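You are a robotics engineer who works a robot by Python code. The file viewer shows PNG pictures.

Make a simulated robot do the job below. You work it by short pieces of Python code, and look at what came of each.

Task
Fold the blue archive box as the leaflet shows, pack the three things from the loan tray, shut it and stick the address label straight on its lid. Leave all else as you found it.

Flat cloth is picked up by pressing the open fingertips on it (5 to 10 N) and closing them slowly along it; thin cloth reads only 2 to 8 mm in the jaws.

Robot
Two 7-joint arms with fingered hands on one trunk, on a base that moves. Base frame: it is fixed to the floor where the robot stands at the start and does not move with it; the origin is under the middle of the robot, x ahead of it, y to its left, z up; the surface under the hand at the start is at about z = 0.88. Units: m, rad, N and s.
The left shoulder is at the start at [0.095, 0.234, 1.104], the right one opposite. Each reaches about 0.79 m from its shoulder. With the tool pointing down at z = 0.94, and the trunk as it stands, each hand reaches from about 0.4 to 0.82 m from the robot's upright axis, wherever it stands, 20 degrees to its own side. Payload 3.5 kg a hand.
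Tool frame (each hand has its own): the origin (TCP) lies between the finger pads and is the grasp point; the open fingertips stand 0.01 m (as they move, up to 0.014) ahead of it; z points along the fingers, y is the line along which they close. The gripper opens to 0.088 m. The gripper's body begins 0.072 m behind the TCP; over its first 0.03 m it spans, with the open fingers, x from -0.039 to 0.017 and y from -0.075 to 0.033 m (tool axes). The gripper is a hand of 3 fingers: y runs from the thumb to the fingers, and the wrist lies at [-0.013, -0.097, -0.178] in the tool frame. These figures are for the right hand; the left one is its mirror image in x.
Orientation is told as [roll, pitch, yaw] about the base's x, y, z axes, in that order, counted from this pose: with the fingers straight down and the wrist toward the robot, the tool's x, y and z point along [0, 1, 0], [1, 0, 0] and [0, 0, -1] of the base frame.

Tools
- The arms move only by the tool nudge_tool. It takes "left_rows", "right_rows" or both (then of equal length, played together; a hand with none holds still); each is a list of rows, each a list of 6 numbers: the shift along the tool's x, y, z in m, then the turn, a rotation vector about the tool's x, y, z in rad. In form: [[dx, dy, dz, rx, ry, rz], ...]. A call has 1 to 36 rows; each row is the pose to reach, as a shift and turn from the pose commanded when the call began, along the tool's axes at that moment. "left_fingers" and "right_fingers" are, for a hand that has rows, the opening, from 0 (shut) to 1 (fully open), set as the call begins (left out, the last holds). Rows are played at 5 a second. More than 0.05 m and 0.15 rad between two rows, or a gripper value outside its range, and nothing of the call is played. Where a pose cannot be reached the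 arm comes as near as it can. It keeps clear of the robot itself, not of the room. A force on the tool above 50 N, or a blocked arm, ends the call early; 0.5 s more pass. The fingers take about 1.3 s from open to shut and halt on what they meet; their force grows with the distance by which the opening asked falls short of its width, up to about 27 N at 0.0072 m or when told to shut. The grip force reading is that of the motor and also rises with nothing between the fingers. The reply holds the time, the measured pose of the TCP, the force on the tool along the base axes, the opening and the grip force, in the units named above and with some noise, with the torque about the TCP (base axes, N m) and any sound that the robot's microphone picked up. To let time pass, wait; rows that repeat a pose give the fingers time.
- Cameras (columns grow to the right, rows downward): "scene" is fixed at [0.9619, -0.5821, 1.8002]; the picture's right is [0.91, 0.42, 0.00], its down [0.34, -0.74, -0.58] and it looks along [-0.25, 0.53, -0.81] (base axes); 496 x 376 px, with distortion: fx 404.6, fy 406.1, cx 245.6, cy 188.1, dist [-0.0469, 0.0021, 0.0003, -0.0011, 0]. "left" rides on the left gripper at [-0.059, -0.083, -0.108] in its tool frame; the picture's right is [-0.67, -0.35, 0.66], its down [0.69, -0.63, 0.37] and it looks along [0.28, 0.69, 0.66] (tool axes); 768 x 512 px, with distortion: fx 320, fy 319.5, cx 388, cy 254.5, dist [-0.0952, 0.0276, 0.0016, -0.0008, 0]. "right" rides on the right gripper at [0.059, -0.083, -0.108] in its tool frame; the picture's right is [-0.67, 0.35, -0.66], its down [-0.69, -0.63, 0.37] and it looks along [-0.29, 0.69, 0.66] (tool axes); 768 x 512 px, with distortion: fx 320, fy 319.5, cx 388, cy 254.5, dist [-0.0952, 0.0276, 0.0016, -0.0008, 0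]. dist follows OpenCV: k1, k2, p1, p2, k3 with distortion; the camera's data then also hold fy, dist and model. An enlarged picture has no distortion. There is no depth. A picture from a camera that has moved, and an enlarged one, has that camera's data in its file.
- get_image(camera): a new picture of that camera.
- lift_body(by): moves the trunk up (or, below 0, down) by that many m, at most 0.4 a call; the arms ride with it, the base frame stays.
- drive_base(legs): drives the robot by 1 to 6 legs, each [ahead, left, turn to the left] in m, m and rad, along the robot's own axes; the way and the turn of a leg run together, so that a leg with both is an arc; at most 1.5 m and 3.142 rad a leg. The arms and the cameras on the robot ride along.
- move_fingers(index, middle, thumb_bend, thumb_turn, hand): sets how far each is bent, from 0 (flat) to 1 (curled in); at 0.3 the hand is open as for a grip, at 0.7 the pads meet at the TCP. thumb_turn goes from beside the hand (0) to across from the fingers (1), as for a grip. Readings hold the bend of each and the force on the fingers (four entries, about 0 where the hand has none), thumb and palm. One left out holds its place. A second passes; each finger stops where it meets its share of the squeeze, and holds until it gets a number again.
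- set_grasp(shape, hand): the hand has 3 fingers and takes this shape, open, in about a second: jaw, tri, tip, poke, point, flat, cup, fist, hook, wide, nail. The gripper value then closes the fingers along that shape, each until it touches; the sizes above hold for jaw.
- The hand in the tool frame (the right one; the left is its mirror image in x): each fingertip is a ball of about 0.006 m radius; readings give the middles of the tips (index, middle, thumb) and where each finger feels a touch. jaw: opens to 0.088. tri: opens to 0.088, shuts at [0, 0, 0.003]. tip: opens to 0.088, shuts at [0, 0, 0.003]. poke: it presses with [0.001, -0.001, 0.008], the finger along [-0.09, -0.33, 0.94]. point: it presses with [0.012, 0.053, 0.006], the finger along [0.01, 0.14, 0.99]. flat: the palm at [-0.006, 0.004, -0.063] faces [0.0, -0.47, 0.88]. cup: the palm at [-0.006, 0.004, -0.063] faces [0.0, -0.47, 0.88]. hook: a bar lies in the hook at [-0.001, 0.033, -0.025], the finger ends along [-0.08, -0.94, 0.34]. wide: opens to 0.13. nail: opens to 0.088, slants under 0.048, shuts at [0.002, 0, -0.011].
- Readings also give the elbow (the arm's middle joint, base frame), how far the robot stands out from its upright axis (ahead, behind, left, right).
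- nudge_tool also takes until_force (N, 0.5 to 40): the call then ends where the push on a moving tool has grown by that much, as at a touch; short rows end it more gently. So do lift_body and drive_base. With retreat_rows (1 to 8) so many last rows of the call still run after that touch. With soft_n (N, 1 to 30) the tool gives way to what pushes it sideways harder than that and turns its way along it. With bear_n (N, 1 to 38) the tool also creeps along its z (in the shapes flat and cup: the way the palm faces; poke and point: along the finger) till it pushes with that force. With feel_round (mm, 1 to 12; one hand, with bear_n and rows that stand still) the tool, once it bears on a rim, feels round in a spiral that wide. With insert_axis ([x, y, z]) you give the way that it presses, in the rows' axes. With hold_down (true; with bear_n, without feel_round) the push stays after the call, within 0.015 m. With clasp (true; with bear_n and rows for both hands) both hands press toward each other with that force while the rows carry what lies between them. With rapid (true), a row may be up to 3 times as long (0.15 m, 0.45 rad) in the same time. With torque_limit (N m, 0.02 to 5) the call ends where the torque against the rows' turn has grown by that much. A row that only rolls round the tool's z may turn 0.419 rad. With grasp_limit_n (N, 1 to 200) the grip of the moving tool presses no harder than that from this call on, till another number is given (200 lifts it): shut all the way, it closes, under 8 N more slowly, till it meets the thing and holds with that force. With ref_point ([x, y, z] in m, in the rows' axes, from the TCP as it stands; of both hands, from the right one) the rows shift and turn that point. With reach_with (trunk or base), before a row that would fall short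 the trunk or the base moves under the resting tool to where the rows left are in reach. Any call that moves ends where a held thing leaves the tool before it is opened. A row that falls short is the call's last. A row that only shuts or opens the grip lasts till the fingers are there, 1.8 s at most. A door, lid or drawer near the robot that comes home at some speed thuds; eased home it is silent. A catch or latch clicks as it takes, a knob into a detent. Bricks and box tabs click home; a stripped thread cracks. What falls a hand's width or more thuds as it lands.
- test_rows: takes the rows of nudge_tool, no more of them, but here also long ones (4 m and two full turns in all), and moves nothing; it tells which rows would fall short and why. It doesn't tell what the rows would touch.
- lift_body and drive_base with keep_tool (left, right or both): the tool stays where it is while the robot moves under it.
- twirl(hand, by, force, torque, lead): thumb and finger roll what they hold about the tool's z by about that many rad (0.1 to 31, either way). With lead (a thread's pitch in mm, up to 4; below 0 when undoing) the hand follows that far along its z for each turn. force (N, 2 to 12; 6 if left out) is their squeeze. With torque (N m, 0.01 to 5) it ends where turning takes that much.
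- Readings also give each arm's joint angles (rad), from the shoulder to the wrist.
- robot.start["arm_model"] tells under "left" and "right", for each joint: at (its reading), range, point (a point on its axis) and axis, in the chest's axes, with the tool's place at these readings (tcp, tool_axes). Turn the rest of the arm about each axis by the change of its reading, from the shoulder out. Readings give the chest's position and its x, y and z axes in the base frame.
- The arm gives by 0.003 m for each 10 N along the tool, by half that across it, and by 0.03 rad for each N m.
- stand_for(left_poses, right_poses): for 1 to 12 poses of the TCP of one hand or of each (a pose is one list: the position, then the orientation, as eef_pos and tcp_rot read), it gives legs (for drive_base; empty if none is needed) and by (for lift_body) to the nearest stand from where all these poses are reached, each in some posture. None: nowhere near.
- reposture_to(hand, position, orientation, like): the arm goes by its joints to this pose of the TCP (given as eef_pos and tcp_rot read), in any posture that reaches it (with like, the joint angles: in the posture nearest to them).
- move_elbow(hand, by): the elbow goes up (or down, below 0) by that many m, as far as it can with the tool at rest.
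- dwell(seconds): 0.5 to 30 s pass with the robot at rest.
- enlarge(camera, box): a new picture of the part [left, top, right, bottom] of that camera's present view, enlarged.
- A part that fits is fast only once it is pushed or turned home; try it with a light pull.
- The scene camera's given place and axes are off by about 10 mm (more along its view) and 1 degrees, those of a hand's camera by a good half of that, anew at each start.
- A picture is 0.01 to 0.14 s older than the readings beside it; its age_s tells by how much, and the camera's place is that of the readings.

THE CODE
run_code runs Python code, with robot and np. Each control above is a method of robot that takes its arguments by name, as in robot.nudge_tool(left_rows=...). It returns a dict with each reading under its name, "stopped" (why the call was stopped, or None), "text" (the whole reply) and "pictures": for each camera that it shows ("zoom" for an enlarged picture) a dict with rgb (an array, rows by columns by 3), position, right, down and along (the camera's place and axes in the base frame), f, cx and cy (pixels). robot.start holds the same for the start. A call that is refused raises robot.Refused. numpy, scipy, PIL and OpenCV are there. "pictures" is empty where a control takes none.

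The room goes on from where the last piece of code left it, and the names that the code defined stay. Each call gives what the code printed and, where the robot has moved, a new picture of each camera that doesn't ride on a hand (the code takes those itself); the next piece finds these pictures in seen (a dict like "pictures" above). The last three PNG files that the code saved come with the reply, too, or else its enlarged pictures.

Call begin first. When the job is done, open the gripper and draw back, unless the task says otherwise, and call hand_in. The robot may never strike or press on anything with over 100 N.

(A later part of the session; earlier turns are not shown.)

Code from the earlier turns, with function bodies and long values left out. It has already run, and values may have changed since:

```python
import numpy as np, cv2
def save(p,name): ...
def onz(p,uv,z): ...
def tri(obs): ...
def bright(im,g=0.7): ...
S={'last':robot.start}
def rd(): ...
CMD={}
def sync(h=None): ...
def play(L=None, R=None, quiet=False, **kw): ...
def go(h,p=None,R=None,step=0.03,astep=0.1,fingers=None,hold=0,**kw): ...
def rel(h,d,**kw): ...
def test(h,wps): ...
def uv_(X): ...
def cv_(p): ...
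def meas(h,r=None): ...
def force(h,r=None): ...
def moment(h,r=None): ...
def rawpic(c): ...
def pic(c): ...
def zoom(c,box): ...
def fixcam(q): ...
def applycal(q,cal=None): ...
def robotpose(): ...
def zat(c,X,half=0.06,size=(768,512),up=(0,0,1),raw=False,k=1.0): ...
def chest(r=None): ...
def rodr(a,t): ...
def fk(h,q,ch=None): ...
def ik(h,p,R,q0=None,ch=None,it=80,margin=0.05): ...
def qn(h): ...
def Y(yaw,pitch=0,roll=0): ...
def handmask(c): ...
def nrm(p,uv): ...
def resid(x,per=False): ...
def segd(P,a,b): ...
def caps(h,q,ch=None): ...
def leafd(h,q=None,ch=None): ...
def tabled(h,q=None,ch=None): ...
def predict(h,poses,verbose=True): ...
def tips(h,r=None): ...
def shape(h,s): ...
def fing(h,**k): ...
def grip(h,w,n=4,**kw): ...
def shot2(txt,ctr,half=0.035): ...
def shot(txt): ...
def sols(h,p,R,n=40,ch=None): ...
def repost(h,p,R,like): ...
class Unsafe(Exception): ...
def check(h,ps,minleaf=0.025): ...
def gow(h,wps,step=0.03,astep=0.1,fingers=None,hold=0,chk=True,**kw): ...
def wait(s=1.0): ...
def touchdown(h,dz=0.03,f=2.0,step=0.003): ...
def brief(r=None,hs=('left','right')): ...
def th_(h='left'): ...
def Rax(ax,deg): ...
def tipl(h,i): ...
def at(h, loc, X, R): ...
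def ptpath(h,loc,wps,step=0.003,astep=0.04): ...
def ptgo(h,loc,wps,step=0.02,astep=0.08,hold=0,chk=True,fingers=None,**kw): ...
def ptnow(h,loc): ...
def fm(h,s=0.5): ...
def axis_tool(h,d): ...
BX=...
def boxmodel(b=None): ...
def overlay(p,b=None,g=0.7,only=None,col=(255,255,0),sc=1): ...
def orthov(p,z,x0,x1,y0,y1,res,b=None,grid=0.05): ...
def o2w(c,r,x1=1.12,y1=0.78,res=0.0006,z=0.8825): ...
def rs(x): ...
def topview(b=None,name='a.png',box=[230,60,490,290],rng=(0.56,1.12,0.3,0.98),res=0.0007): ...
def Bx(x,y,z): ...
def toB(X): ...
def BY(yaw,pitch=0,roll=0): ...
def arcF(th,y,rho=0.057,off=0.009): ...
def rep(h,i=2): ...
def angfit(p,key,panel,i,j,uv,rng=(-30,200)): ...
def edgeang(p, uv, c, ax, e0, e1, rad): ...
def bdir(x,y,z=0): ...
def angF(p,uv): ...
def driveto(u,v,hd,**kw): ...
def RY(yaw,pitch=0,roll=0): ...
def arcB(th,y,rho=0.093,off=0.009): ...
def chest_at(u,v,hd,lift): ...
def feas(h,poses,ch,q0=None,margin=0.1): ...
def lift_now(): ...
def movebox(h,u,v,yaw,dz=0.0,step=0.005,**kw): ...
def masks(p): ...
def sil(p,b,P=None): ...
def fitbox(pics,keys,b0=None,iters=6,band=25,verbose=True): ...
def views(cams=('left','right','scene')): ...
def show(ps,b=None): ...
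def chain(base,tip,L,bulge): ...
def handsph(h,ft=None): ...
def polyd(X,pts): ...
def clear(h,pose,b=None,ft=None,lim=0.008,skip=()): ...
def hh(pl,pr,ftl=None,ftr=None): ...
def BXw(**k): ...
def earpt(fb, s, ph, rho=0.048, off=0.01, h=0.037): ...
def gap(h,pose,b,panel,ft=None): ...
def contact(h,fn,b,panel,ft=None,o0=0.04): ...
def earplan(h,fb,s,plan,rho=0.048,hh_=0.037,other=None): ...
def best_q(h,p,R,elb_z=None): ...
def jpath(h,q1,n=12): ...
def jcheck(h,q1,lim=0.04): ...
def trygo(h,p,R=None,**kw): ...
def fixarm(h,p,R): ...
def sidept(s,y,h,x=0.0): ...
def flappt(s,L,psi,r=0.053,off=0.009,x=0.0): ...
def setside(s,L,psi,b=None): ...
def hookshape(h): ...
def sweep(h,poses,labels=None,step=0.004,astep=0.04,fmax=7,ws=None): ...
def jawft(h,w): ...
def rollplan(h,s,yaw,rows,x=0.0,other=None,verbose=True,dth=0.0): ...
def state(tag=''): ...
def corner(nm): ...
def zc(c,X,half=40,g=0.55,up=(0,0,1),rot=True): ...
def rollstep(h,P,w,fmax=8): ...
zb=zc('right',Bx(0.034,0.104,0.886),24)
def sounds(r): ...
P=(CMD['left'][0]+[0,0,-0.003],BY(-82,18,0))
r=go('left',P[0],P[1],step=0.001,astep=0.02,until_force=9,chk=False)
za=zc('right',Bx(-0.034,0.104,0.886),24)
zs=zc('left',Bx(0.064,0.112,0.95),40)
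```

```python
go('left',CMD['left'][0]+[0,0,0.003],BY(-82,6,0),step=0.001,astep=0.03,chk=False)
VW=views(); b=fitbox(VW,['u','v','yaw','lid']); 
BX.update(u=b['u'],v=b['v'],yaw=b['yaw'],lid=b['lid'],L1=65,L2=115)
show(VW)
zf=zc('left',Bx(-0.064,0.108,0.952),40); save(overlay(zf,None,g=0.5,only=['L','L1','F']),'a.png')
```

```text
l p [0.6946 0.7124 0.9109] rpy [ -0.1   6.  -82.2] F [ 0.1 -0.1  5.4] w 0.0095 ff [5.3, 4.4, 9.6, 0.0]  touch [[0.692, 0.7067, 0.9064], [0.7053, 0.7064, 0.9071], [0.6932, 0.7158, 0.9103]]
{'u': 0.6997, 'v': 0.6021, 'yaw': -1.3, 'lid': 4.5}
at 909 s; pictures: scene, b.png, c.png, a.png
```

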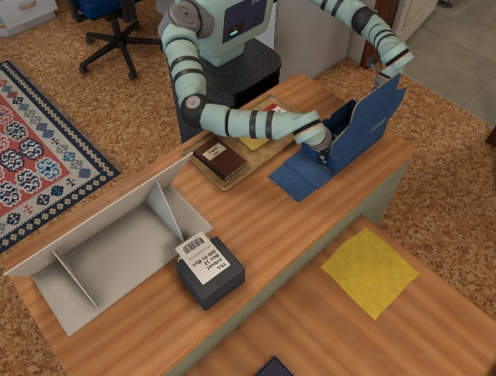

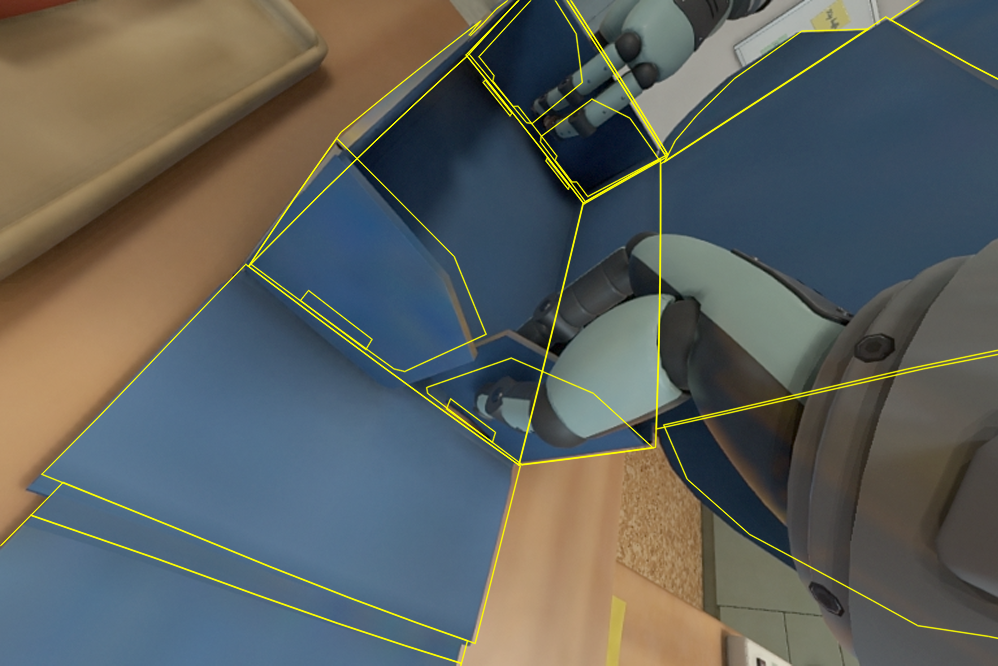

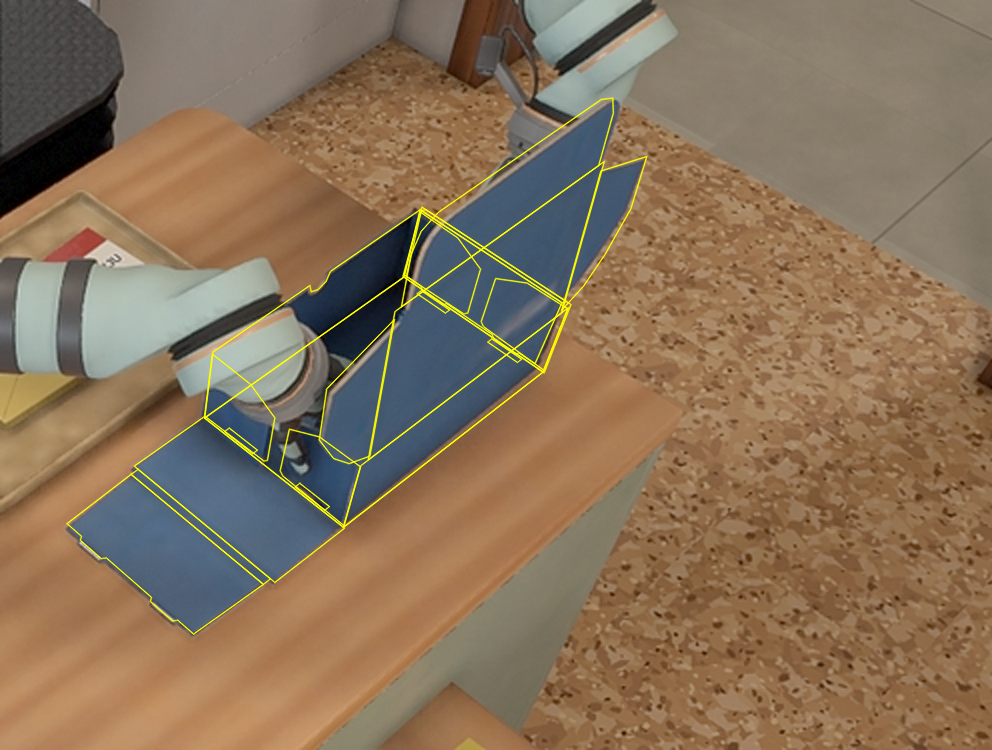

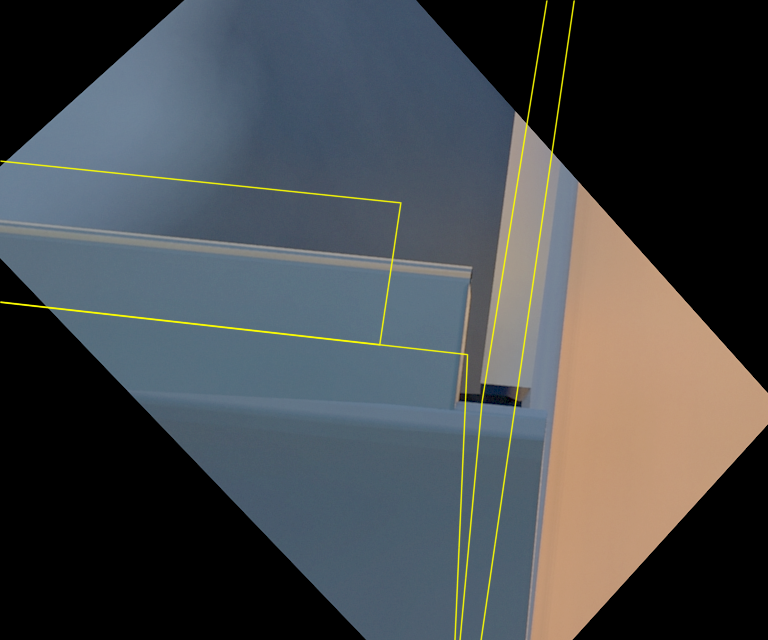

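```python
BX.update(u=0.698,yaw=-0.8)
for w in (0.5,0.8):
  ft=jawft('right',w); loc=(np.array(ft[0])+np.array(ft[1]))/2
  for yaw,pitch,roll,uu in ((85,-10,-10,0.655),(85,-20,-5,0.655),(70,-15,0,0.655),(60,-15,0,0.655),(85,-25,0,0.658),(90,-20,0,0.655)):
    R=BY(yaw,pitch,roll); P=at('right',loc,[uu,0.7095,0.963],R)
    print(w,yaw,pitch,roll,hh(CMD['left'],P,None,ft),clear('right',P,None,ft,lim=0.006),test('right',[P])[:22],predict('right',[P],verbose=False))
```

```text
0.5 85 -10 -10 (10, 'th0', 'mid1') {'L': ('idx2', 2), 'L1': ('idx2', -3), 'L2': ('idx2', -1)} every row is in reach
 (0.148, np.float64(0.0002008026130733574))
0.5 85 -20 -5 (9, 'th0', 'mid0') {'L': ('idx2', 3), 'L1': ('idx2', -2), 'L2': ('idx2', 0)} every row is in reach
 (0.138, np.float64(0.0001118519995126644))
0.5 70 -15 0 (5, 'th0', 'mid0') {'F': ('th2', -3), 'L': ('idx2', 3), 'L1': ('mid2', -2), 'L2': ('mid2', -1)} every row is in reach
 (0.137, np.float64(4.05000049737036e-06))
0.5 60 -15 0 (5, 'palm', 'mid0') {'F': ('th2', -5), 'L': ('idx2', 2), 'L1': ('mid2', -2), 'L2': ('mid2', -1)} every row is in reach
 (0.135, np.float64(1.2703195163390215e-05))
0.5 85 -25 0 (5, 'palm', 'mid0') {'L': ('idx2', 3), 'L1': ('mid2', -2), 'L2': ('mid2', 0)} every row is in reach
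 (0.141, np.float64(4.380944709135753e-05))
0.5 90 -20 0 (7, 'th0', 'mid0') {'L': ('mid2', 4), 'L1': ('idx2', -2), 'L2': ('idx2', 0)} every row is in reach
 (0.153, np.float64(3.016139706132875e-05))
0.8 85 -10 -10 (12, 'th0', 'mid0') {'L': ('idx2', 2), 'L1': ('idx2', -3), 'L2': ('idx2', -1)} every row is in reach
 (0.139, np.float64(0.00017052334619982508))
0.8 85 -20 -5 (11, 'palm', 'mid0') {'F': ('th1', 5), 'L': ('idx2', 3), 'L1': ('idx2', -2), 'L2': ('idx2', 0)} every row is in reach
 (0.131, np.float64(9.87532591871668e-05))
0.8 70 -15 0 (8, 'palm', 'mid0') {'F': ('th2', -4), 'L': ('idx2', 3), 'L1': ('mid2', -2), 'L2': ('mid2', -1)} every row is in reach
 (0.129, np.float64(4.153007746176511e-06))
0.8 60 -15 0 (9, 'palm', 'mid0') {'L': ('idx2', 2), 'L1': ('mid2', -2), 'L2': ('mid2', -1)} every row is in reach
 (0.127, np.float64(1.3363088549043883e-05))
0.8 85 -25 0 (6, 'palm', 'mid0') {'L': ('idx2', 3), 'L1': ('mid2', -2), 'L2': ('mid2', 0)} every row is in reach
 (0.135, np.float64(3.8933863527058996e-05))
0.8 90 -20 0 (8, 'palm', 'mid0') {'L': ('mid2', 4), 'L1': ('idx2', -2), 'L2': ('idx2', 0)} every row is in reach
 (0.145, np.float64(2.3606195277000974e-05))
at 909 s; pictures: scene
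```

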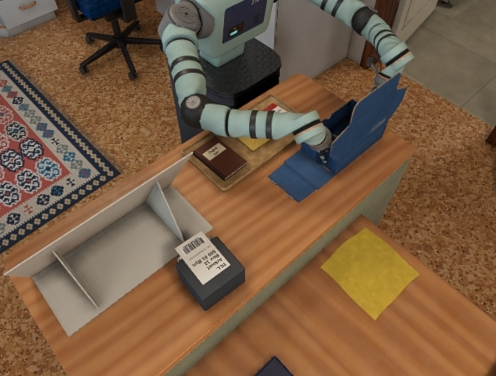

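```python
grip('right',0.4,n=5,quiet=True)
rel('right',[0,0,0.075],step=0.015,quiet=True)
grip('right',0.6,n=4,quiet=True)
loc=(tipl('right',0)+tipl('right',1))/2
Rp=BY(88,-10,-8)
ptgo('right',loc,[([0.652,0.66,0.995],Rp),([0.652,0.7095,0.978],Rp)],step=0.015)
print(hh(CMD['left'],CMD['right']), np.round(tips('right'),4))
zs=zc('left',[0.652,0.7095,0.962],70); save(bright(zs['rgb'],0.5),'a.png')
zs=zc('right',[0.652,0.7095,0.962],70); save(bright(zs['rgb'],0.5),'b.png')
brief()
```

```text
r p [0.6473 0.68   0.9763] rpy [-8.1 -9.7 87.3] F [-0.7  0.7  0.7] w 0.0542 ff [0.0, 0.1, 0.0, 0.1] 
(12, 'th0', 'mid1') [[0.6443 0.7122 0.9776]
 [0.6589 0.7121 0.9795]
 [0.6461 0.648  0.9677]]
  l p [0.6945 0.7124 0.9105] rpy [ -0.1   5.8 -82.2] F [ 0.1 -0.8  3.2] w 0.0108 ff [5.2, 4.4, 9.2, 0.1]  touch [[0.691, 0.7063, 0.907], [0.7055, 0.7062, 0.9065], [0.6928, 0.7148, 0.9098]]
  r p [0.6473 0.68   0.9763] rpy [-8.1 -9.7 87.3] F [-0.7  0.7  0.7] w 0.0542 ff [0.0, 0.1, 0.0, 0.1]
at 918 s; pictures: scene, a.png, b.png
```

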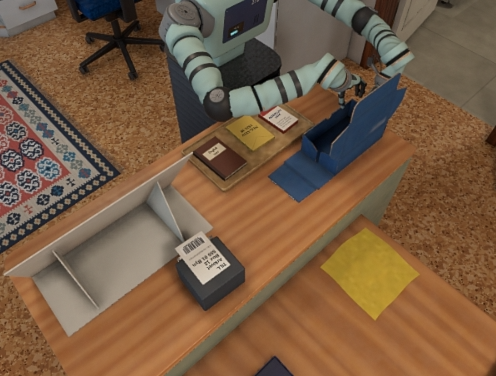

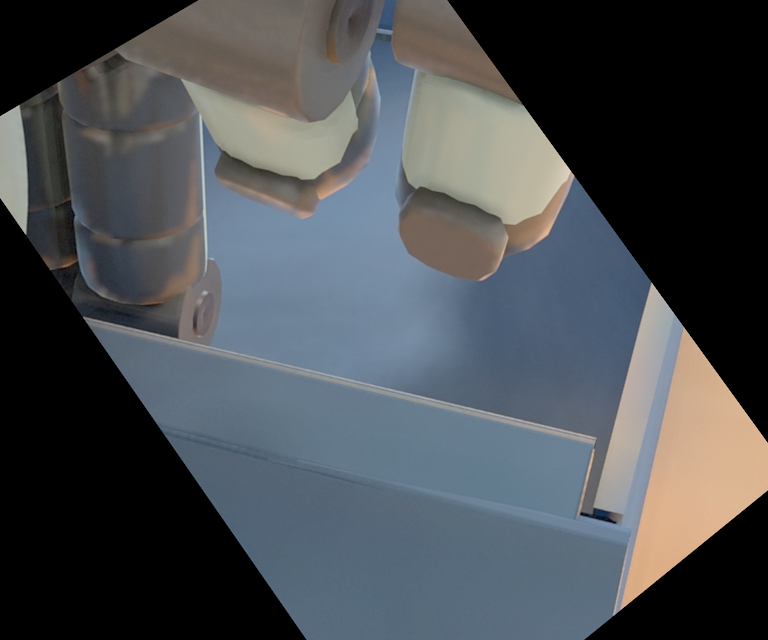

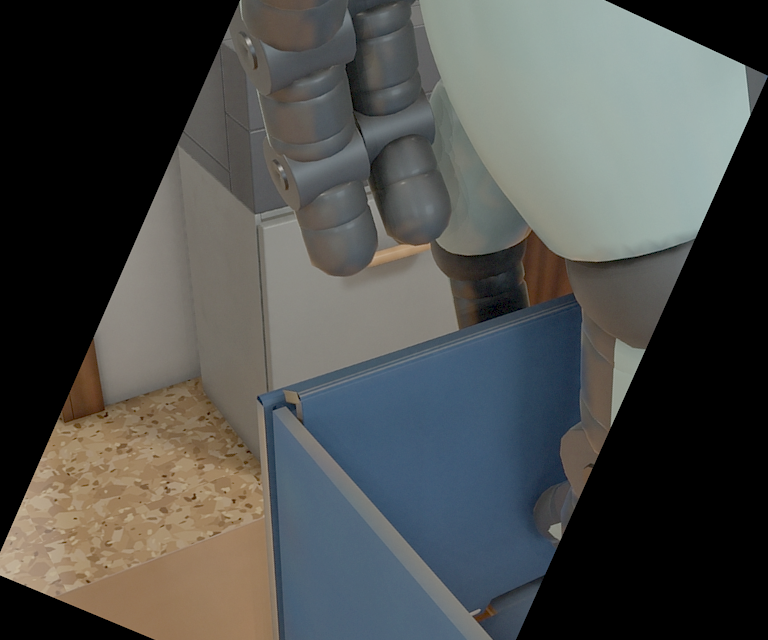

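```python
zl=zc('left',[0.652,0.7095,0.962],70); zr=zc('right',[0.652,0.7095,0.962],70)
X,e=tri([(zl,(595,438)),(zr,(299,396))]); print('ridge',np.round(X,4),e)
X2,e=tri([(zl,(630,532)),(zr,(258,398))]); print('outer top',np.round(X2,4),e)
sync('right'); loc=(tipl('right',0)+tipl('right',1))/2
ptgo('right',loc,[([0.651,0.7085,0.972],BY(88,-10,-3))],step=0.004,quiet=True)
r=go('right',CMD['right'][0]+[0,0,-0.02],None,step=0.001,until_force=4,chk=False); print(sounds(r)); print(np.round(tips('right'),4))
zs=zc('left',[0.652,0.7095,0.962],70); save(bright(zs['rgb'],0.5),'a.png')
zs=zc('right',[0.652,0.7095,0.94],70); save(bright(zs['rgb'],0.5),'b.png')
```

```text
ridge [0.6347 0.7082 0.9535] [3.1, 1.5]
outer top [0.6304 0.7147 0.9508] [1.7, 0.7]
  r p [0.647  0.6741 0.957 ] rpy [ -3.  -10.6  87.3] F [0.9 0.6 2.6] w 0.0553 ff [2.0, 0.0, 0.1, 0.1]  touch [[0.6405, 0.7094, 0.9543], None, None]
  STOPPED: stopped in row 16 (right hand): the force on the tool changed by as much as was asked; the commanded pose now 
[]
[[0.6433 0.7069 0.9592]
 [0.6583 0.7064 0.9598]
 [0.6448 0.6409 0.9489]]
at 922 s; pictures: scene, a.png, b.png
```

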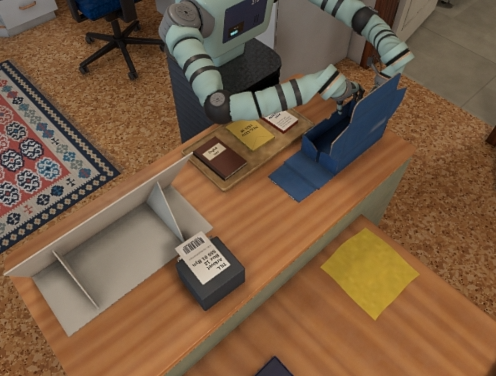

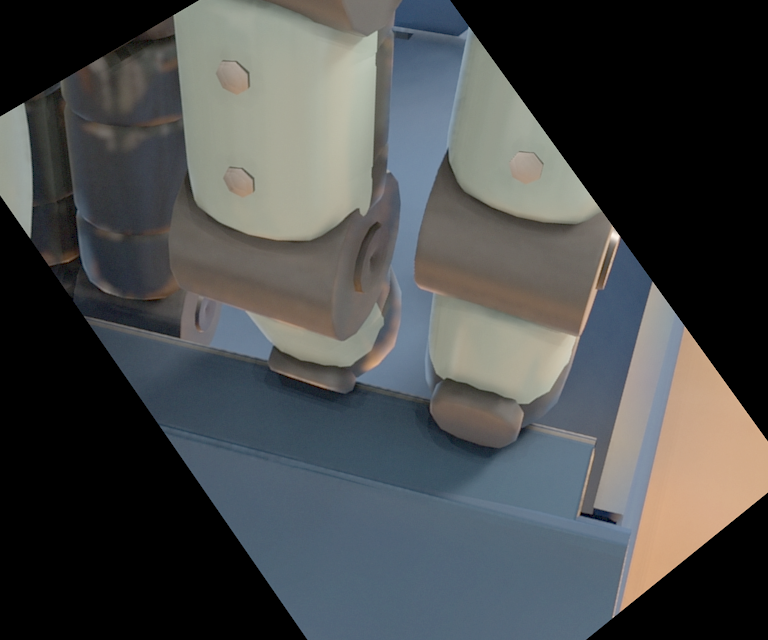

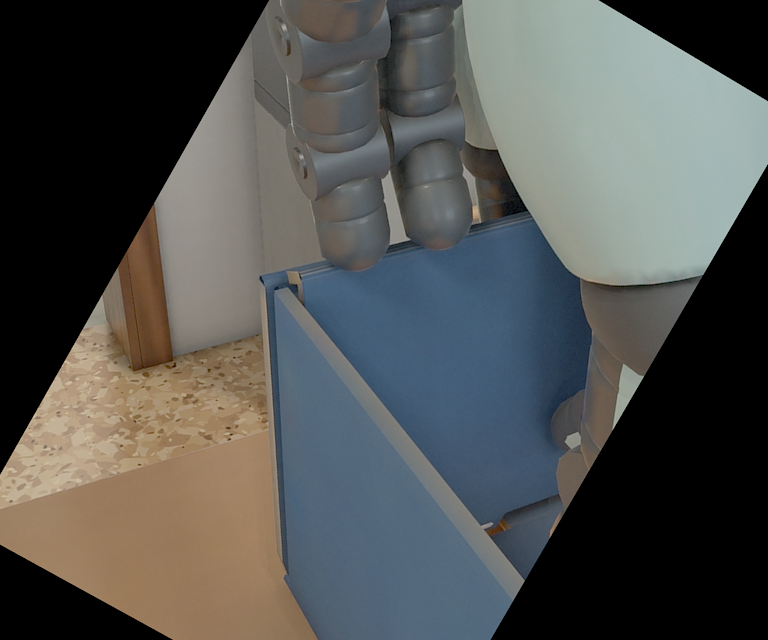

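```python
gow('right',[(CMD['right'][0]+[0,0,0.003],None),(CMD['right'][0]+[0,0.0035,0.003],None)],step=0.002,quiet=True,chk=False)
sync('left'); r=play(L=[(CMD['left'][0]+[0,0,0.001],CMD['left'][1])]*3,left_fingers=0.0,grasp_limit_n=5)
r=go('right',CMD['right'][0]+[0,0,-0.012],None,step=0.001,until_force=12,chk=False); print(sounds(r)); print(np.round(tips('right'),4))
zs=zc('left',[0.652,0.7095,0.962],70); save(bright(zs['rgb'],0.5),'a.png')
zs=zc('right',[0.652,0.7095,0.92],70); save(bright(zs['rgb'],0.5),'b.png')
```

```text
l p [0.6935 0.7131 0.9118] rpy [ -0.1   6.  -82.2] F [-0.  -1.   0.2] w 0.01 ff [1.3, 2.2, 3.7, 0.0]  touch [[0.6892, 0.7076, 0.9074], [0.7045, 0.7077, 0.9078], [0.6909, 0.7166, 0.9106]]
  r p [0.6473 0.6788 0.9562] rpy [ -3.  -11.   87.5] F [0.1 1.8 3.1] w 0.0546 ff [0.7, 3.6, 0.1, 0.0]  touch [[0.6445, 0.7084, 0.9549], [0.6604, 0.7121, 0.9532], None]
  STOPPED: stopped in row 12 (right hand): the force on the tool changed by as much as was asked; the commanded pose now 
[]
[[0.6437 0.7113 0.9595]
 [0.6585 0.7111 0.9592]
 [0.6453 0.6457 0.9479]]
at 927 s; pictures: scene, a.png, b.png
```

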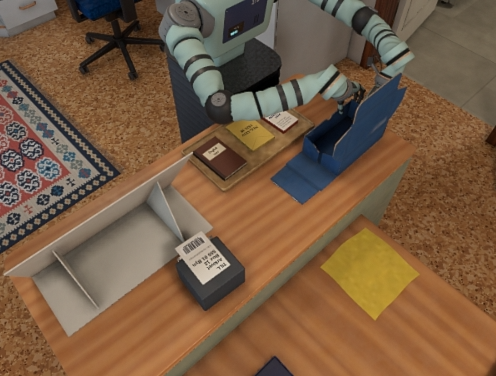

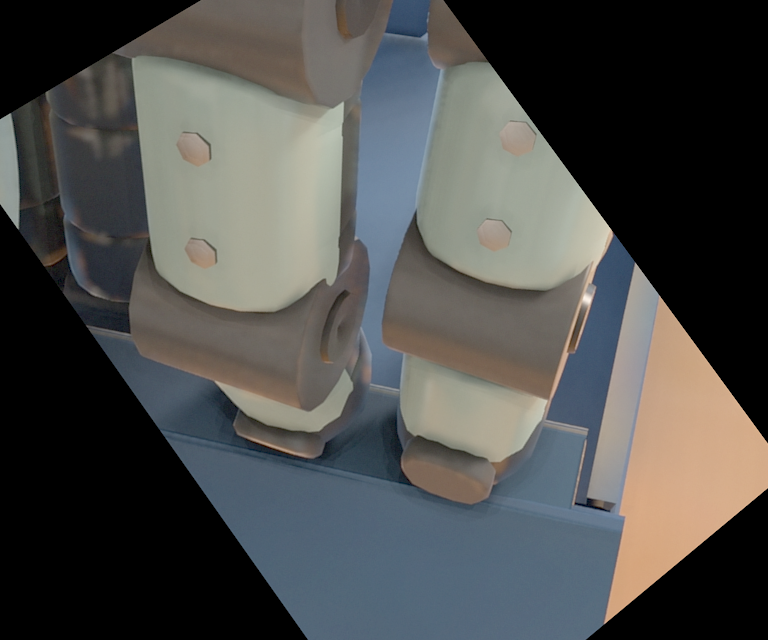

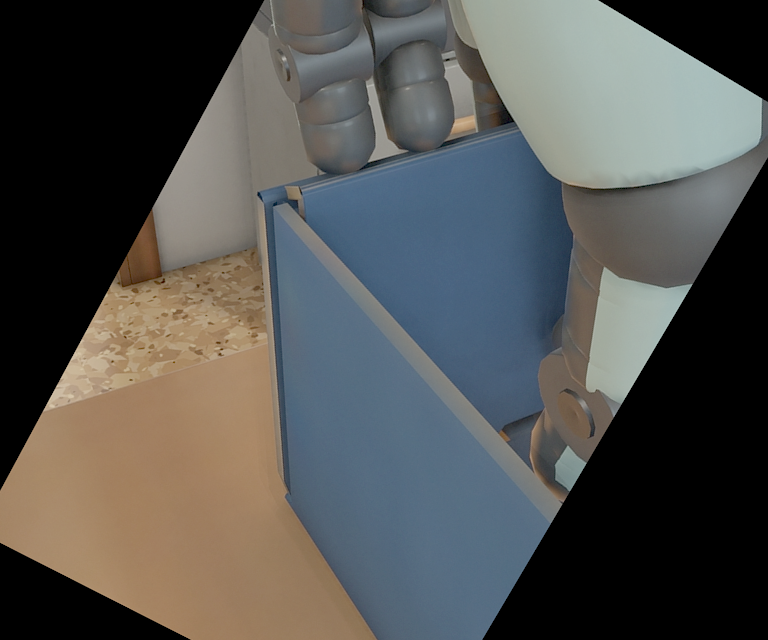

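```python
ax=list(map(float,CMD['right'][1].T@np.array([0,0,-1.])))
r=play(R=[CMD['right']]*10,bear_n=14,insert_axis=ax,hold_down=True); print(sounds(r)); print(np.round(tips('right'),4))
zs=zc('left',[0.652,0.7095,0.962],70); save(bright(zs['rgb'],0.5),'a.png')
zs=zc('right',[0.652,0.7095,0.92],70); save(bright(zs['rgb'],0.5),'b.png')
brief()
```

```text
r p [0.6458 0.6809 0.952 ] rpy [ -3.1 -11.1  87. ] F [ 1.7  4.6 13.4] w 0.055 ff [4.9, 11.1, 0.1, 0.0]  touch [[0.6423, 0.7113, 0.9508], [0.6572, 0.7144, 0.9499], None]
[]
[[0.6433 0.714  0.9546]
 [0.6562 0.713  0.9558]
 [0.6434 0.6478 0.9436]]
  l p [0.693  0.7132 0.9118] rpy [ -0.1   6.  -82. ] F [ 0.1 -2.1 -0.5] w 0.0102 ff [1.8, 3.0, 3.0, 0.0]  touch [[0.6892, 0.7066, 0.9074], [0.7045, 0.707, 0.9085], [0.6913, 0.7161, 0.9108]]
  r p [0.6458 0.6809 0.952 ] rpy [ -3.1 -11.1  87. ] F [ 1.7  4.6 13.4] w 0.055 ff [4.9, 11.1, 0.1, 0.0]  touch [[0.6423, 0.7113, 0.9508], [0.6572, 0.7144, 0.9499], None]
at 930 s; pictures: scene, a.png, b.png
```

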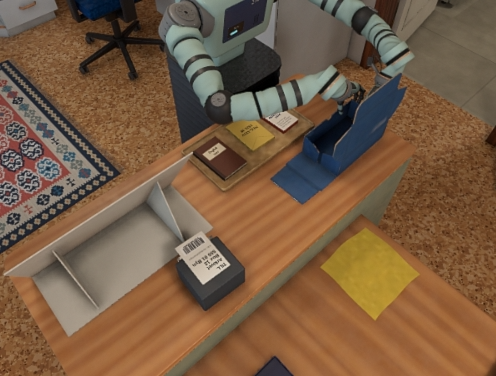

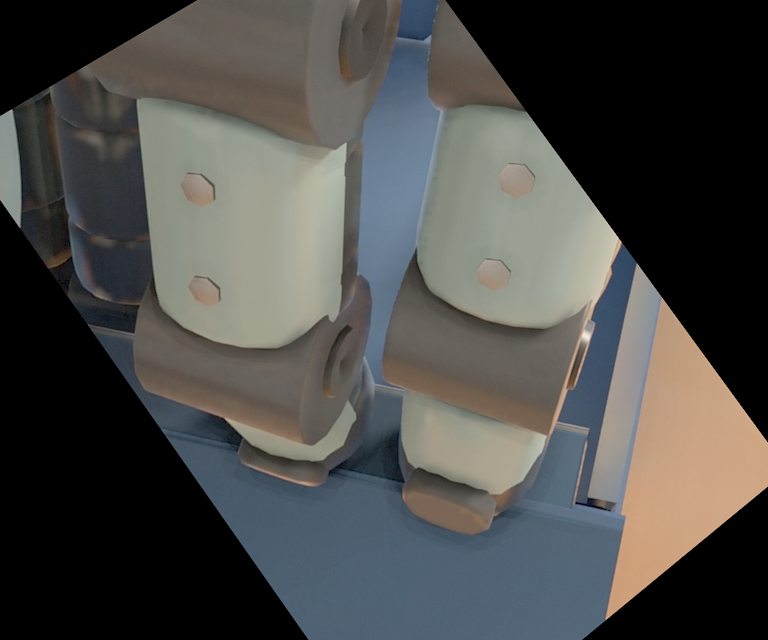

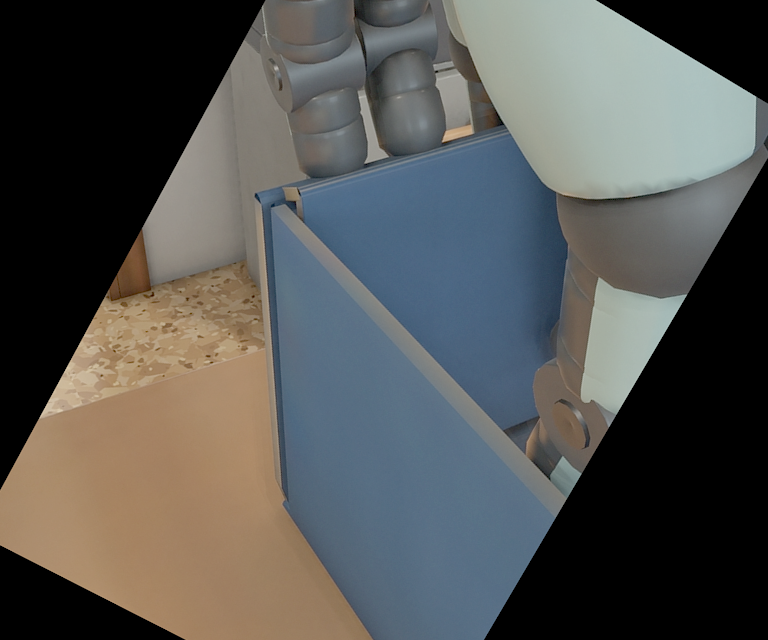

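```python
print(S['last']['text']); print([k for k in S['last'].keys()])
sync('right'); rel('right',[0,-0.005,0.02],step=0.005,quiet=True,chk=False)
rel('right',[0,-0.05,0.03],step=0.015,quiet=True)
def campose(h,C,target,rollz=None,yaw=0):
    pass
def cam_of(h,P):
    sx=1 if h=='right' else -1
    return P[0]+P[1]@np.array([sx*0.059,-0.083,-0.108]), P[1]@np.array([-sx*0.29,0.69,0.66])
for yaw,pitch in ((0,-20),(10,-25),(20,-30),(0,-30)):
    R=BY(yaw,pitch,0); C=np.array([0.47,0.711,0.99]); P=at('right',[0.059,-0.083,-0.108],C,R)
    print(yaw,pitch,np.round(P[0],3),np.round(cam_of('right',P)[1],2),hh(CMD['left'],P),clear('right',P,lim=0.02),test('right',[P])[:22],predict('right',[P],verbose=False))
```

```text
time: 929.8
left_eef_pos: [0.9097, 0.4017, 0.9118]
left_tcp_rot: [-0.001, 0.104, -1.816]
left_ft_force: [-0.7, -2.0, -0.5]
left_mean force: [0.16, -1.65, -0.14]
left_moment: [-0.02, 0.01, -0.02]
left_width: 0.0102
left_grasp_force: 4.5
left_shape: jaw
left_bend: [0.66, 0.65, 0.66, 1.0]
left_finger forces: [1.8, 3.0, 0.0, 0.1, 3.0, 0.0]
left_fingertips: [[-0.005, 0.0112, 0.0027], [0.01, 0.0121, 0.0022], [0.0004, -0.0075, 0.0015]]
left_touch: [[-0.0047, 0.0065, 0.0038], [0.0105, 0.0081, 0.0025], [-0.0013, -0.003, 0.0013]]
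left_joint angles: [1.286, 0.593, -0.733, 1.251, 1.965, -1.674, -0.175]
left_elbow: [0.7944, 0.7173, 1.0452]
right_eef_pos: [0.8538, 0.3894, 0.952]
right_tcp_rot: [-0.054, -0.194, 1.134]
right_ft_force: [3.3, 3.6, 13.4]
right_mean force: [2.64, 2.8, 11.6]
right_still pressing with: 14
right_moment: [0.37, -0.19, 0.03]
right_width: 0.055
right_grasp_force: 0.0
right_shape: jaw
right_bend: [0.46, 0.45, 0.44, 0.99]
right_finger forces: [4.9, 11.1, 0.0, 0.0, 0.1, 0.0]
right_fingertips: [[0.0044, 0.0328, 0.0036], [-0.0086, 0.0327, 0.003], [0.0007, -0.0342, 0.0018]]
right_touch: [[0.0054, 0.0294, 0.0067], [-0.0092, 0.033, 0.0091], -]
right_joint angles: [1.335, 0.611, -0.883, 1.487, 1.963, -1.215, -0.225]
right_elbow: [0.5622, 0.1244, 1.0532]
right joints allow a turn about the tool's z of: [2.269, -1.396]
trunk travel left (down, up): [-0.203, 0.252]
robot x, y, heading: [0.3387, 0.5505, -0.382]
stands out: [0.638, 0.259, 0.398, 0.391]
chest position: [0.3639, 0.5449, 1.1249]
chest axes: [[0.9142, -0.3677, -0.1705], [0.3731, 0.9278, -0.0006], [0.1584, -0.063, 0.9854]]
['stopped', 'text', 'time', 'left_eef_pos', 'left_tcp_rot', 'left_ft_force', 'left_mean force', 'left_moment', 'left_width', 'left_grasp_force', 'left_shape', 'left_bend', 'left_finger forces', 'left_fingertips', 'left_touch', 'left_joint angles', 'left_elbow', 'right_eef_pos', 'right_tcp_rot', 'right_ft_force', 'right_mean force', 'right_still pressing with', 'right_moment', 'right_width', 'right_grasp_force', 'right_shape', 'right_bend', 'right_finger forces', 'right_fingertips', 'right_touch', 'right_joint angles', 'right_elbow', "right joints allow a turn about the tool's z of", 'trunk travel left (down, up)', 'robot x, y, heading', 'stands out', 'chest position', 'chest axes', 'pictures']
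0 -20 [0.584 0.65  0.917] [ 0.87 -0.3  -0.38] (67, 'idx0', 'idx1') {'F': ('mid1', -2), 'table': ('th2', 17)} every row is in reach
 (0.201, np.float64(2.258562237481279e-05))
10 -25 [0.599 0.672 0.927] [ 0.94 -0.14 -0.31] (46, 'idx0', 'mid1') {'F': ('idx2', -8), 'L1': ('idx1', 19), 'L2': ('idx1', 17)} every row is in reach
 (0.193, np.float64(3.2956433190072044e-05))
20 -30 [0.608 0.697 0.938] [ 0.97  0.03 -0.23] (39, 'palm', 'mid1') {'F': ('idx2', -3), 'eFL': ('idx2', -2), 'L': ('idx2', -3), 'L1': ('idx2', -7), 'L2': ('idx2', -3)} every row is in reach
 (0.19, np.float64(8.357610308985444e-05))
0 -30 [0.595 0.65  0.938] [ 0.92 -0.3  -0.23] (59, 'idx0', 'idx1') {'F': ('mid2', -4)} every row is in reach
 (0.213, np.float64(1.0468537904899446e-05))
at 932 s; pictures: scene
```

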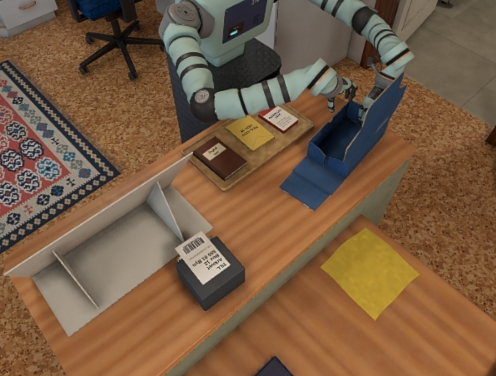

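```python
R=BY(0,-30,0); C=np.array([0.45,0.708,0.985]); P=at('right',[0.059,-0.083,-0.108],C,R)
gow('right',[([0.58,0.63,1.02],Y(45,-20,0)),(P[0]+[0,0,0.06],R),P],step=0.02,fingers=0.1)
zs=zc('right',[0.634,0.711,0.945],24); save(bright(zs['rgb'],0.5),'a.png')
zs2=zc('right',[0.634,0.711,0.92],55); save(bright(zs2['rgb'],0.5),'b.png')
print(zs['f'],zs['position'])
```

```text
r p [0.5762 0.6447 0.9278] rpy [ -1.  -29.9  -0.3] F [-0.1  0.1 -0.1] w 0.0087 ff [0.1, 0.1, 0.0, 0.0] 
3242.5 [0.43778508 0.70482669 0.9772176 ]
at 937 s; pictures: scene, a.png, b.png
```

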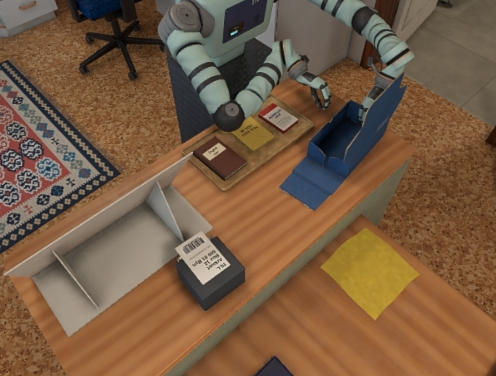

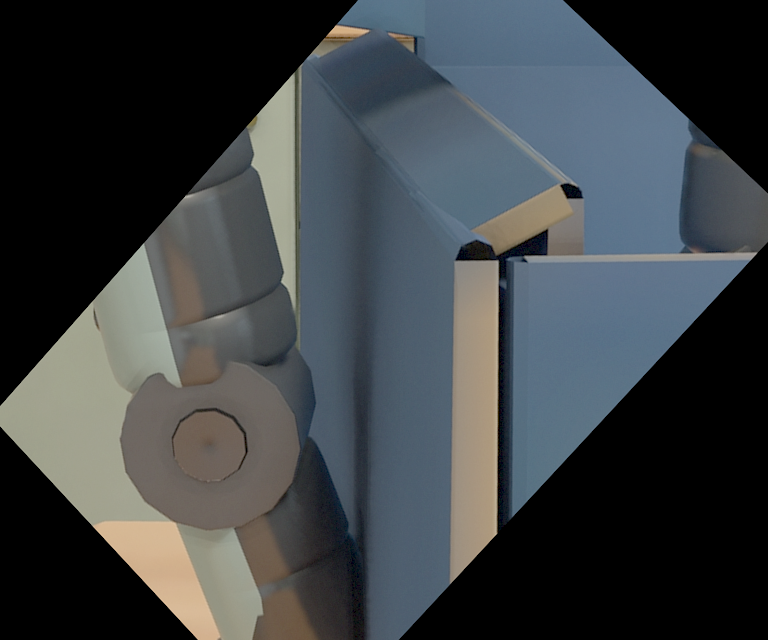

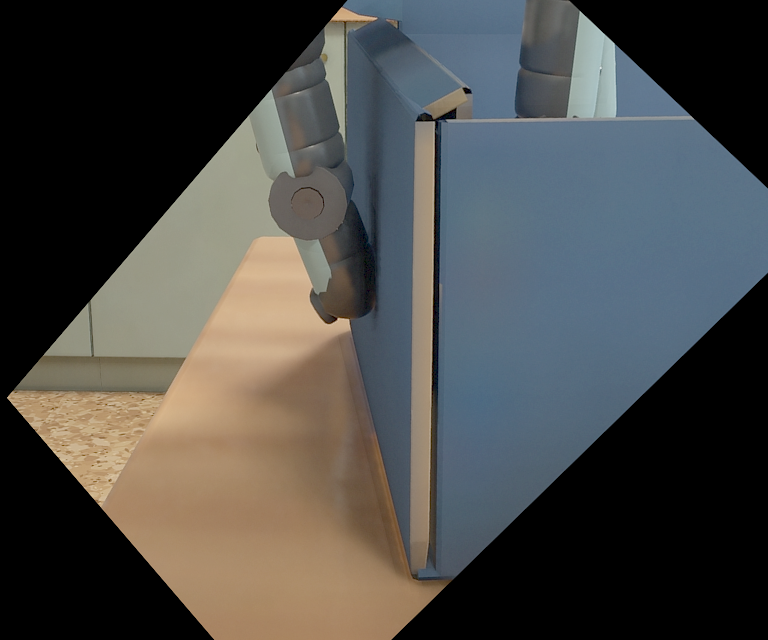

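```python
zl1=zc('left',[0.634,0.708,0.953],40); zl2=zc('left',[0.762,0.714,0.953],40)
save(bright(zl1['rgb'],0.5),'a.png'); save(bright(zl2['rgb'],0.5),'b.png')
for uv in ((566,183),(378,31)):
    print([np.round(onz(zs,uv,z)[0],4) for z in (0.955,0.956)])
VW=views(); b=fitbox(VW,['u','v','yaw','B','lid'],b0=BXw(yaw=5)); save(overlay(VW[2],b,sc=1.5),'c.png')
```

```text
[array([0.6216, 0.7002, 0.955 ]), array([0.6133, 0.7004, 0.956 ])]
[array([0.7382, 0.7148, 0.955 ]), array([0.7247, 0.7144, 0.956 ])]
{'u': 0.7147, 'v': 0.6045, 'yaw': 6.7, 'B': 92.5, 'lid': 0.1}
at 937 s; pictures: a.png, b.png, c.png
```

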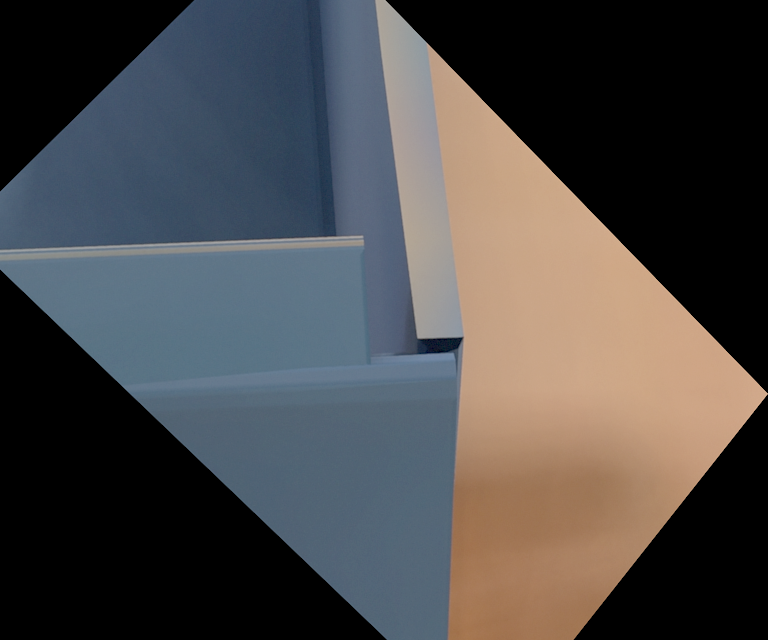

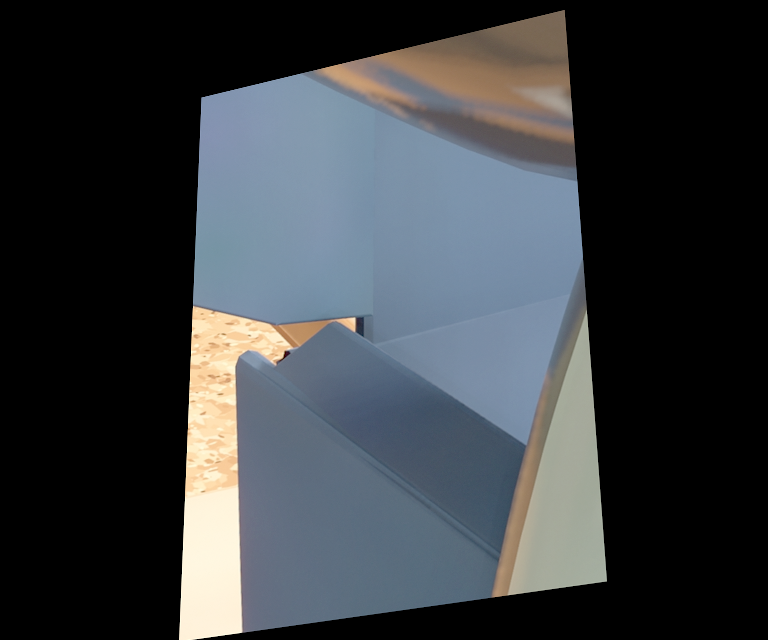

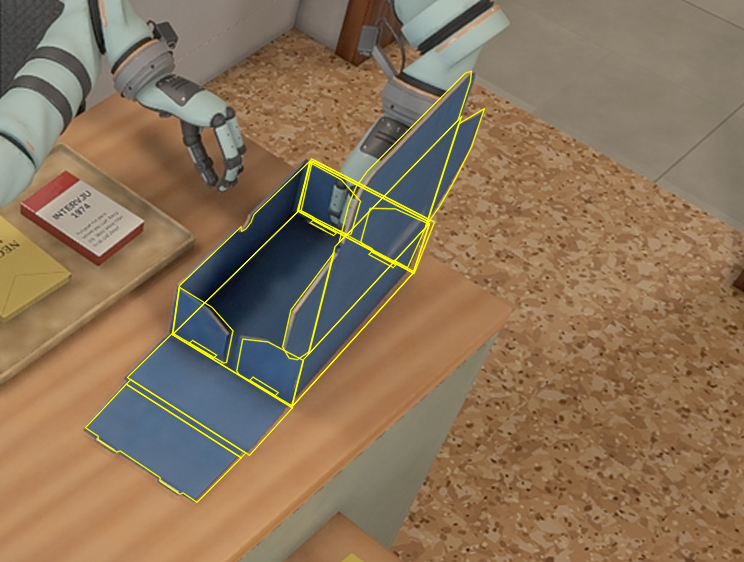

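```python
BX.update(u=b['u'],v=b['v'],yaw=b['yaw'],lid=b['lid'],B=90)
A,e=tri([(zl1,(363,240)),(zs,(566,183))]); print(np.round(A,4),e,np.round(toB(A),4))
Bq,e=tri([(zl2,(335,322)),(zs,(378,31))]); print(np.round(Bq,4),e,np.round(toB(Bq),4))
Xr=A+(Bq-A)*(0.019/np.linalg.norm(Bq-A))
print('target',Xr)
Rp=BY(90-15,-10,-3)
ft=jawft('right',0.6); loc=(np.array(ft[0])+np.array(ft[1]))/2
P=at('right',loc,Xr+[0,0,0.006],Rp)
print(hh(CMD['left'],P,None,ft),clear('right',P,None,ft,lim=0.006))
Rp=BY(90+12,-10,-3); P=at('right',loc,Xr+[0,0,0.006],Rp)
print(hh(CMD['left'],P,None,ft),clear('right',P,None,ft,lim=0.006),test('right',[P])[:22],predict('right',[P],verbose=False))
```

```text
[0.6356 0.7004 0.9527] [16.3, 13.9] [-0.0673  0.1045  0.9527]
[0.7661 0.7163 0.9523] [9.3, 8.1] [0.0643 0.105  0.9523]
target [0.65443334 0.70273199 0.95261589]
(10, 'th0', 'mid0') {'F': ('th2', -5), 'eFL': ('idx2', 4), 'L': ('idx2', 0), 'L1': ('idx2', -7), 'L2': ('mid2', -5)}
(12, 'palm', 'mid0') {'eFL': ('mid2', 5), 'L': ('mid2', 1), 'L1': ('mid2', -6), 'L2': ('idx2', -6)} every row is in reach
 (0.3, np.float64(3.2568937794222036e-05))
at 937 s; pictures: scene
```

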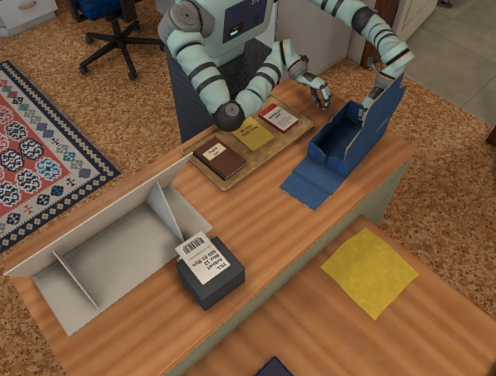

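```python
Rp=BY(103,-10,-3)
gow('right',[(CMD['right'][0]+[0,0,0.08],None),([0.62,0.64,1.02],Y(55,-15,0))],step=0.02,quiet=True,fingers=0.6)
loc=(tipl('right',0)+tipl('right',1))/2
ptgo('right',loc,[(Xr+[0,-0.02,0.05],Rp),(Xr+[0,0,0.03],Rp)],step=0.015,quiet=True)
sync('right'); loc=(tipl('right',0)+tipl('right',1))/2
ptgo('right',loc,[(Xr+[0,0,0.013],Rp)],step=0.004,hold=2)
print(np.round(tips('right'),4), np.round([toB(t) for t in tips('right')],4), qn('right'))
F0=force('right')
for i in range(5):
    r=go('right',CMD['right'][0]+[0,0,-0.0015],None,step=0.001,hold=1,chk=False,quiet=True)
    print(i,np.round([toB(t) for t in tips('right')[:2]],4).tolist(),np.round(force('right')-F0,1),r['right_finger forces'][:2],sounds(r))
    if force('right')[2]>5: break
z=zc('left',Xr,70); save(bright(z['rgb'],0.5),'a.png')
```

```text
r p [0.6635 0.6716 0.9635] rpy [ -3.2  -9.9 109.4] F [-1.3  0.1  0.1] w 0.0516 ff [0.0, 0.0, 0.0, 0.0] 
[[0.6487 0.7006 0.9656]
 [0.6616 0.7049 0.9672]
 [0.6748 0.641  0.9564]] [[-0.0542  0.1032  0.9656]
 [-0.0409  0.1059  0.9672]
 [-0.0353  0.0409  0.9564]] [ 1.428  0.456 -0.792  1.082  2.349 -1.665 -0.623]
0 [[-0.0543, 0.1034, 0.9625], [-0.0411, 0.1061, 0.9641]] [ 1.4 -0.4 -0.5] [0.0, 0.0] []
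1 [[-0.0553, 0.1038, 0.961], [-0.042, 0.1065, 0.9626]] [ 0.5 -0.1 -0.4] [0.1, 0.0] []
2 [[-0.0543, 0.1046, 0.9593], [-0.0411, 0.1073, 0.9609]] [ 2.  -0.5  0.2] [0.1, 0.4] []
3 [[-0.0545, 0.1044, 0.9595], [-0.0413, 0.1071, 0.9612]] [ 1.2 -1.4  4. ] [0.0, 3.7] []
4 [[-0.0533, 0.1023, 0.9595], [-0.0396, 0.1057, 0.9606]] [ 1.5 -1.2  6.5] [0.0, 6.8] []
at 949 s; pictures: scene, a.png
```

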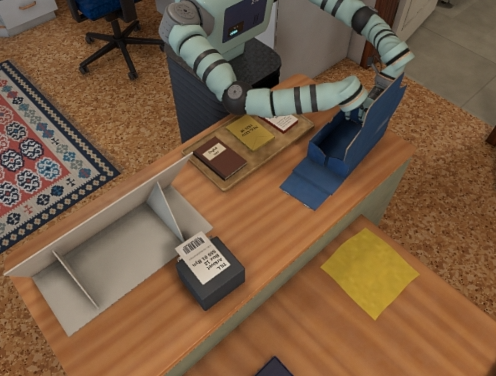

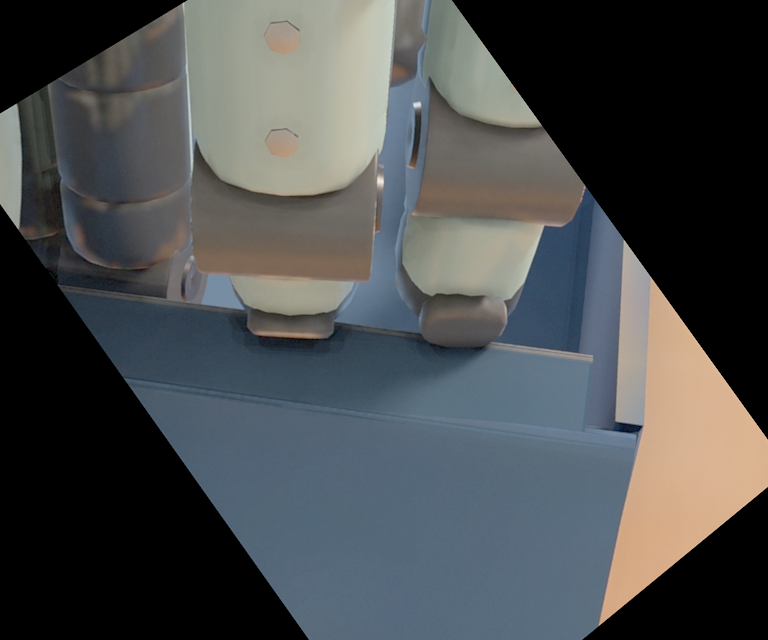

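```python
for i in range(8):
    F=force('right')-F0; Fy=F@bdir(0,1,0)
    dy=0.0007 if Fy<-0.08*F[2] else (-0.0007 if Fy>0.12*F[2] else 0)
    r=go('right',CMD['right'][0]+[0,0,-0.0012]+bdir(0,dy,0),None,step=0.001,hold=1,chk=False,quiet=True)
    print(i,dy,np.round([toB(t) for t in tips('right')[:2]],4).tolist(),np.round(force('right')-F0,1),r['right_finger forces'][:2],sounds(r),r['stopped'])
    if force('right')[2]>22 or sounds(r): break
z=zc('left',Xr,70); save(bright(z['rgb'],0.5),'a.png')
z=zc('right',Bx(-0.034,0.104,0.89),50); save(bright(z['rgb'],0.5),'b.png')
```

```text
0 0.0007 [[-0.0555, 0.1042, 0.9585], [-0.0434, 0.1074, 0.9593]] [ 1.  -1.7  7.7] [0.3, 8.0] [] None
1 0.0007 [[-0.0545, 0.1027, 0.9597], [-0.0423, 0.1059, 0.9606]] [ 2.7 -1.1 11.2] [0.0, 10.9] [] None
2 0.0007 [[-0.0554, 0.1037, 0.959], [-0.0432, 0.1068, 0.9599]] [ 2.3 -2.3 12.1] [0.0, 11.6] [] None
3 0.0007 [[-0.0546, 0.1055, 0.9584], [-0.0416, 0.109, 0.9595]] [ 1.8 -2.7 12.4] [0.0, 12.2] [] None
4 0.0007 [[-0.0558, 0.1067, 0.9573], [-0.0414, 0.1097, 0.9584]] [ 1.9 -2.6 12.5] [0.2, 13.3] [] None
5 0.0007 [[-0.055, 0.1066, 0.957], [-0.0406, 0.1097, 0.9581]] [ 2.1 -3.3 16.4] [0.5, 16.0] ['heard: click, click'] None
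at 953 s; pictures: scene, a.png, b.png
```

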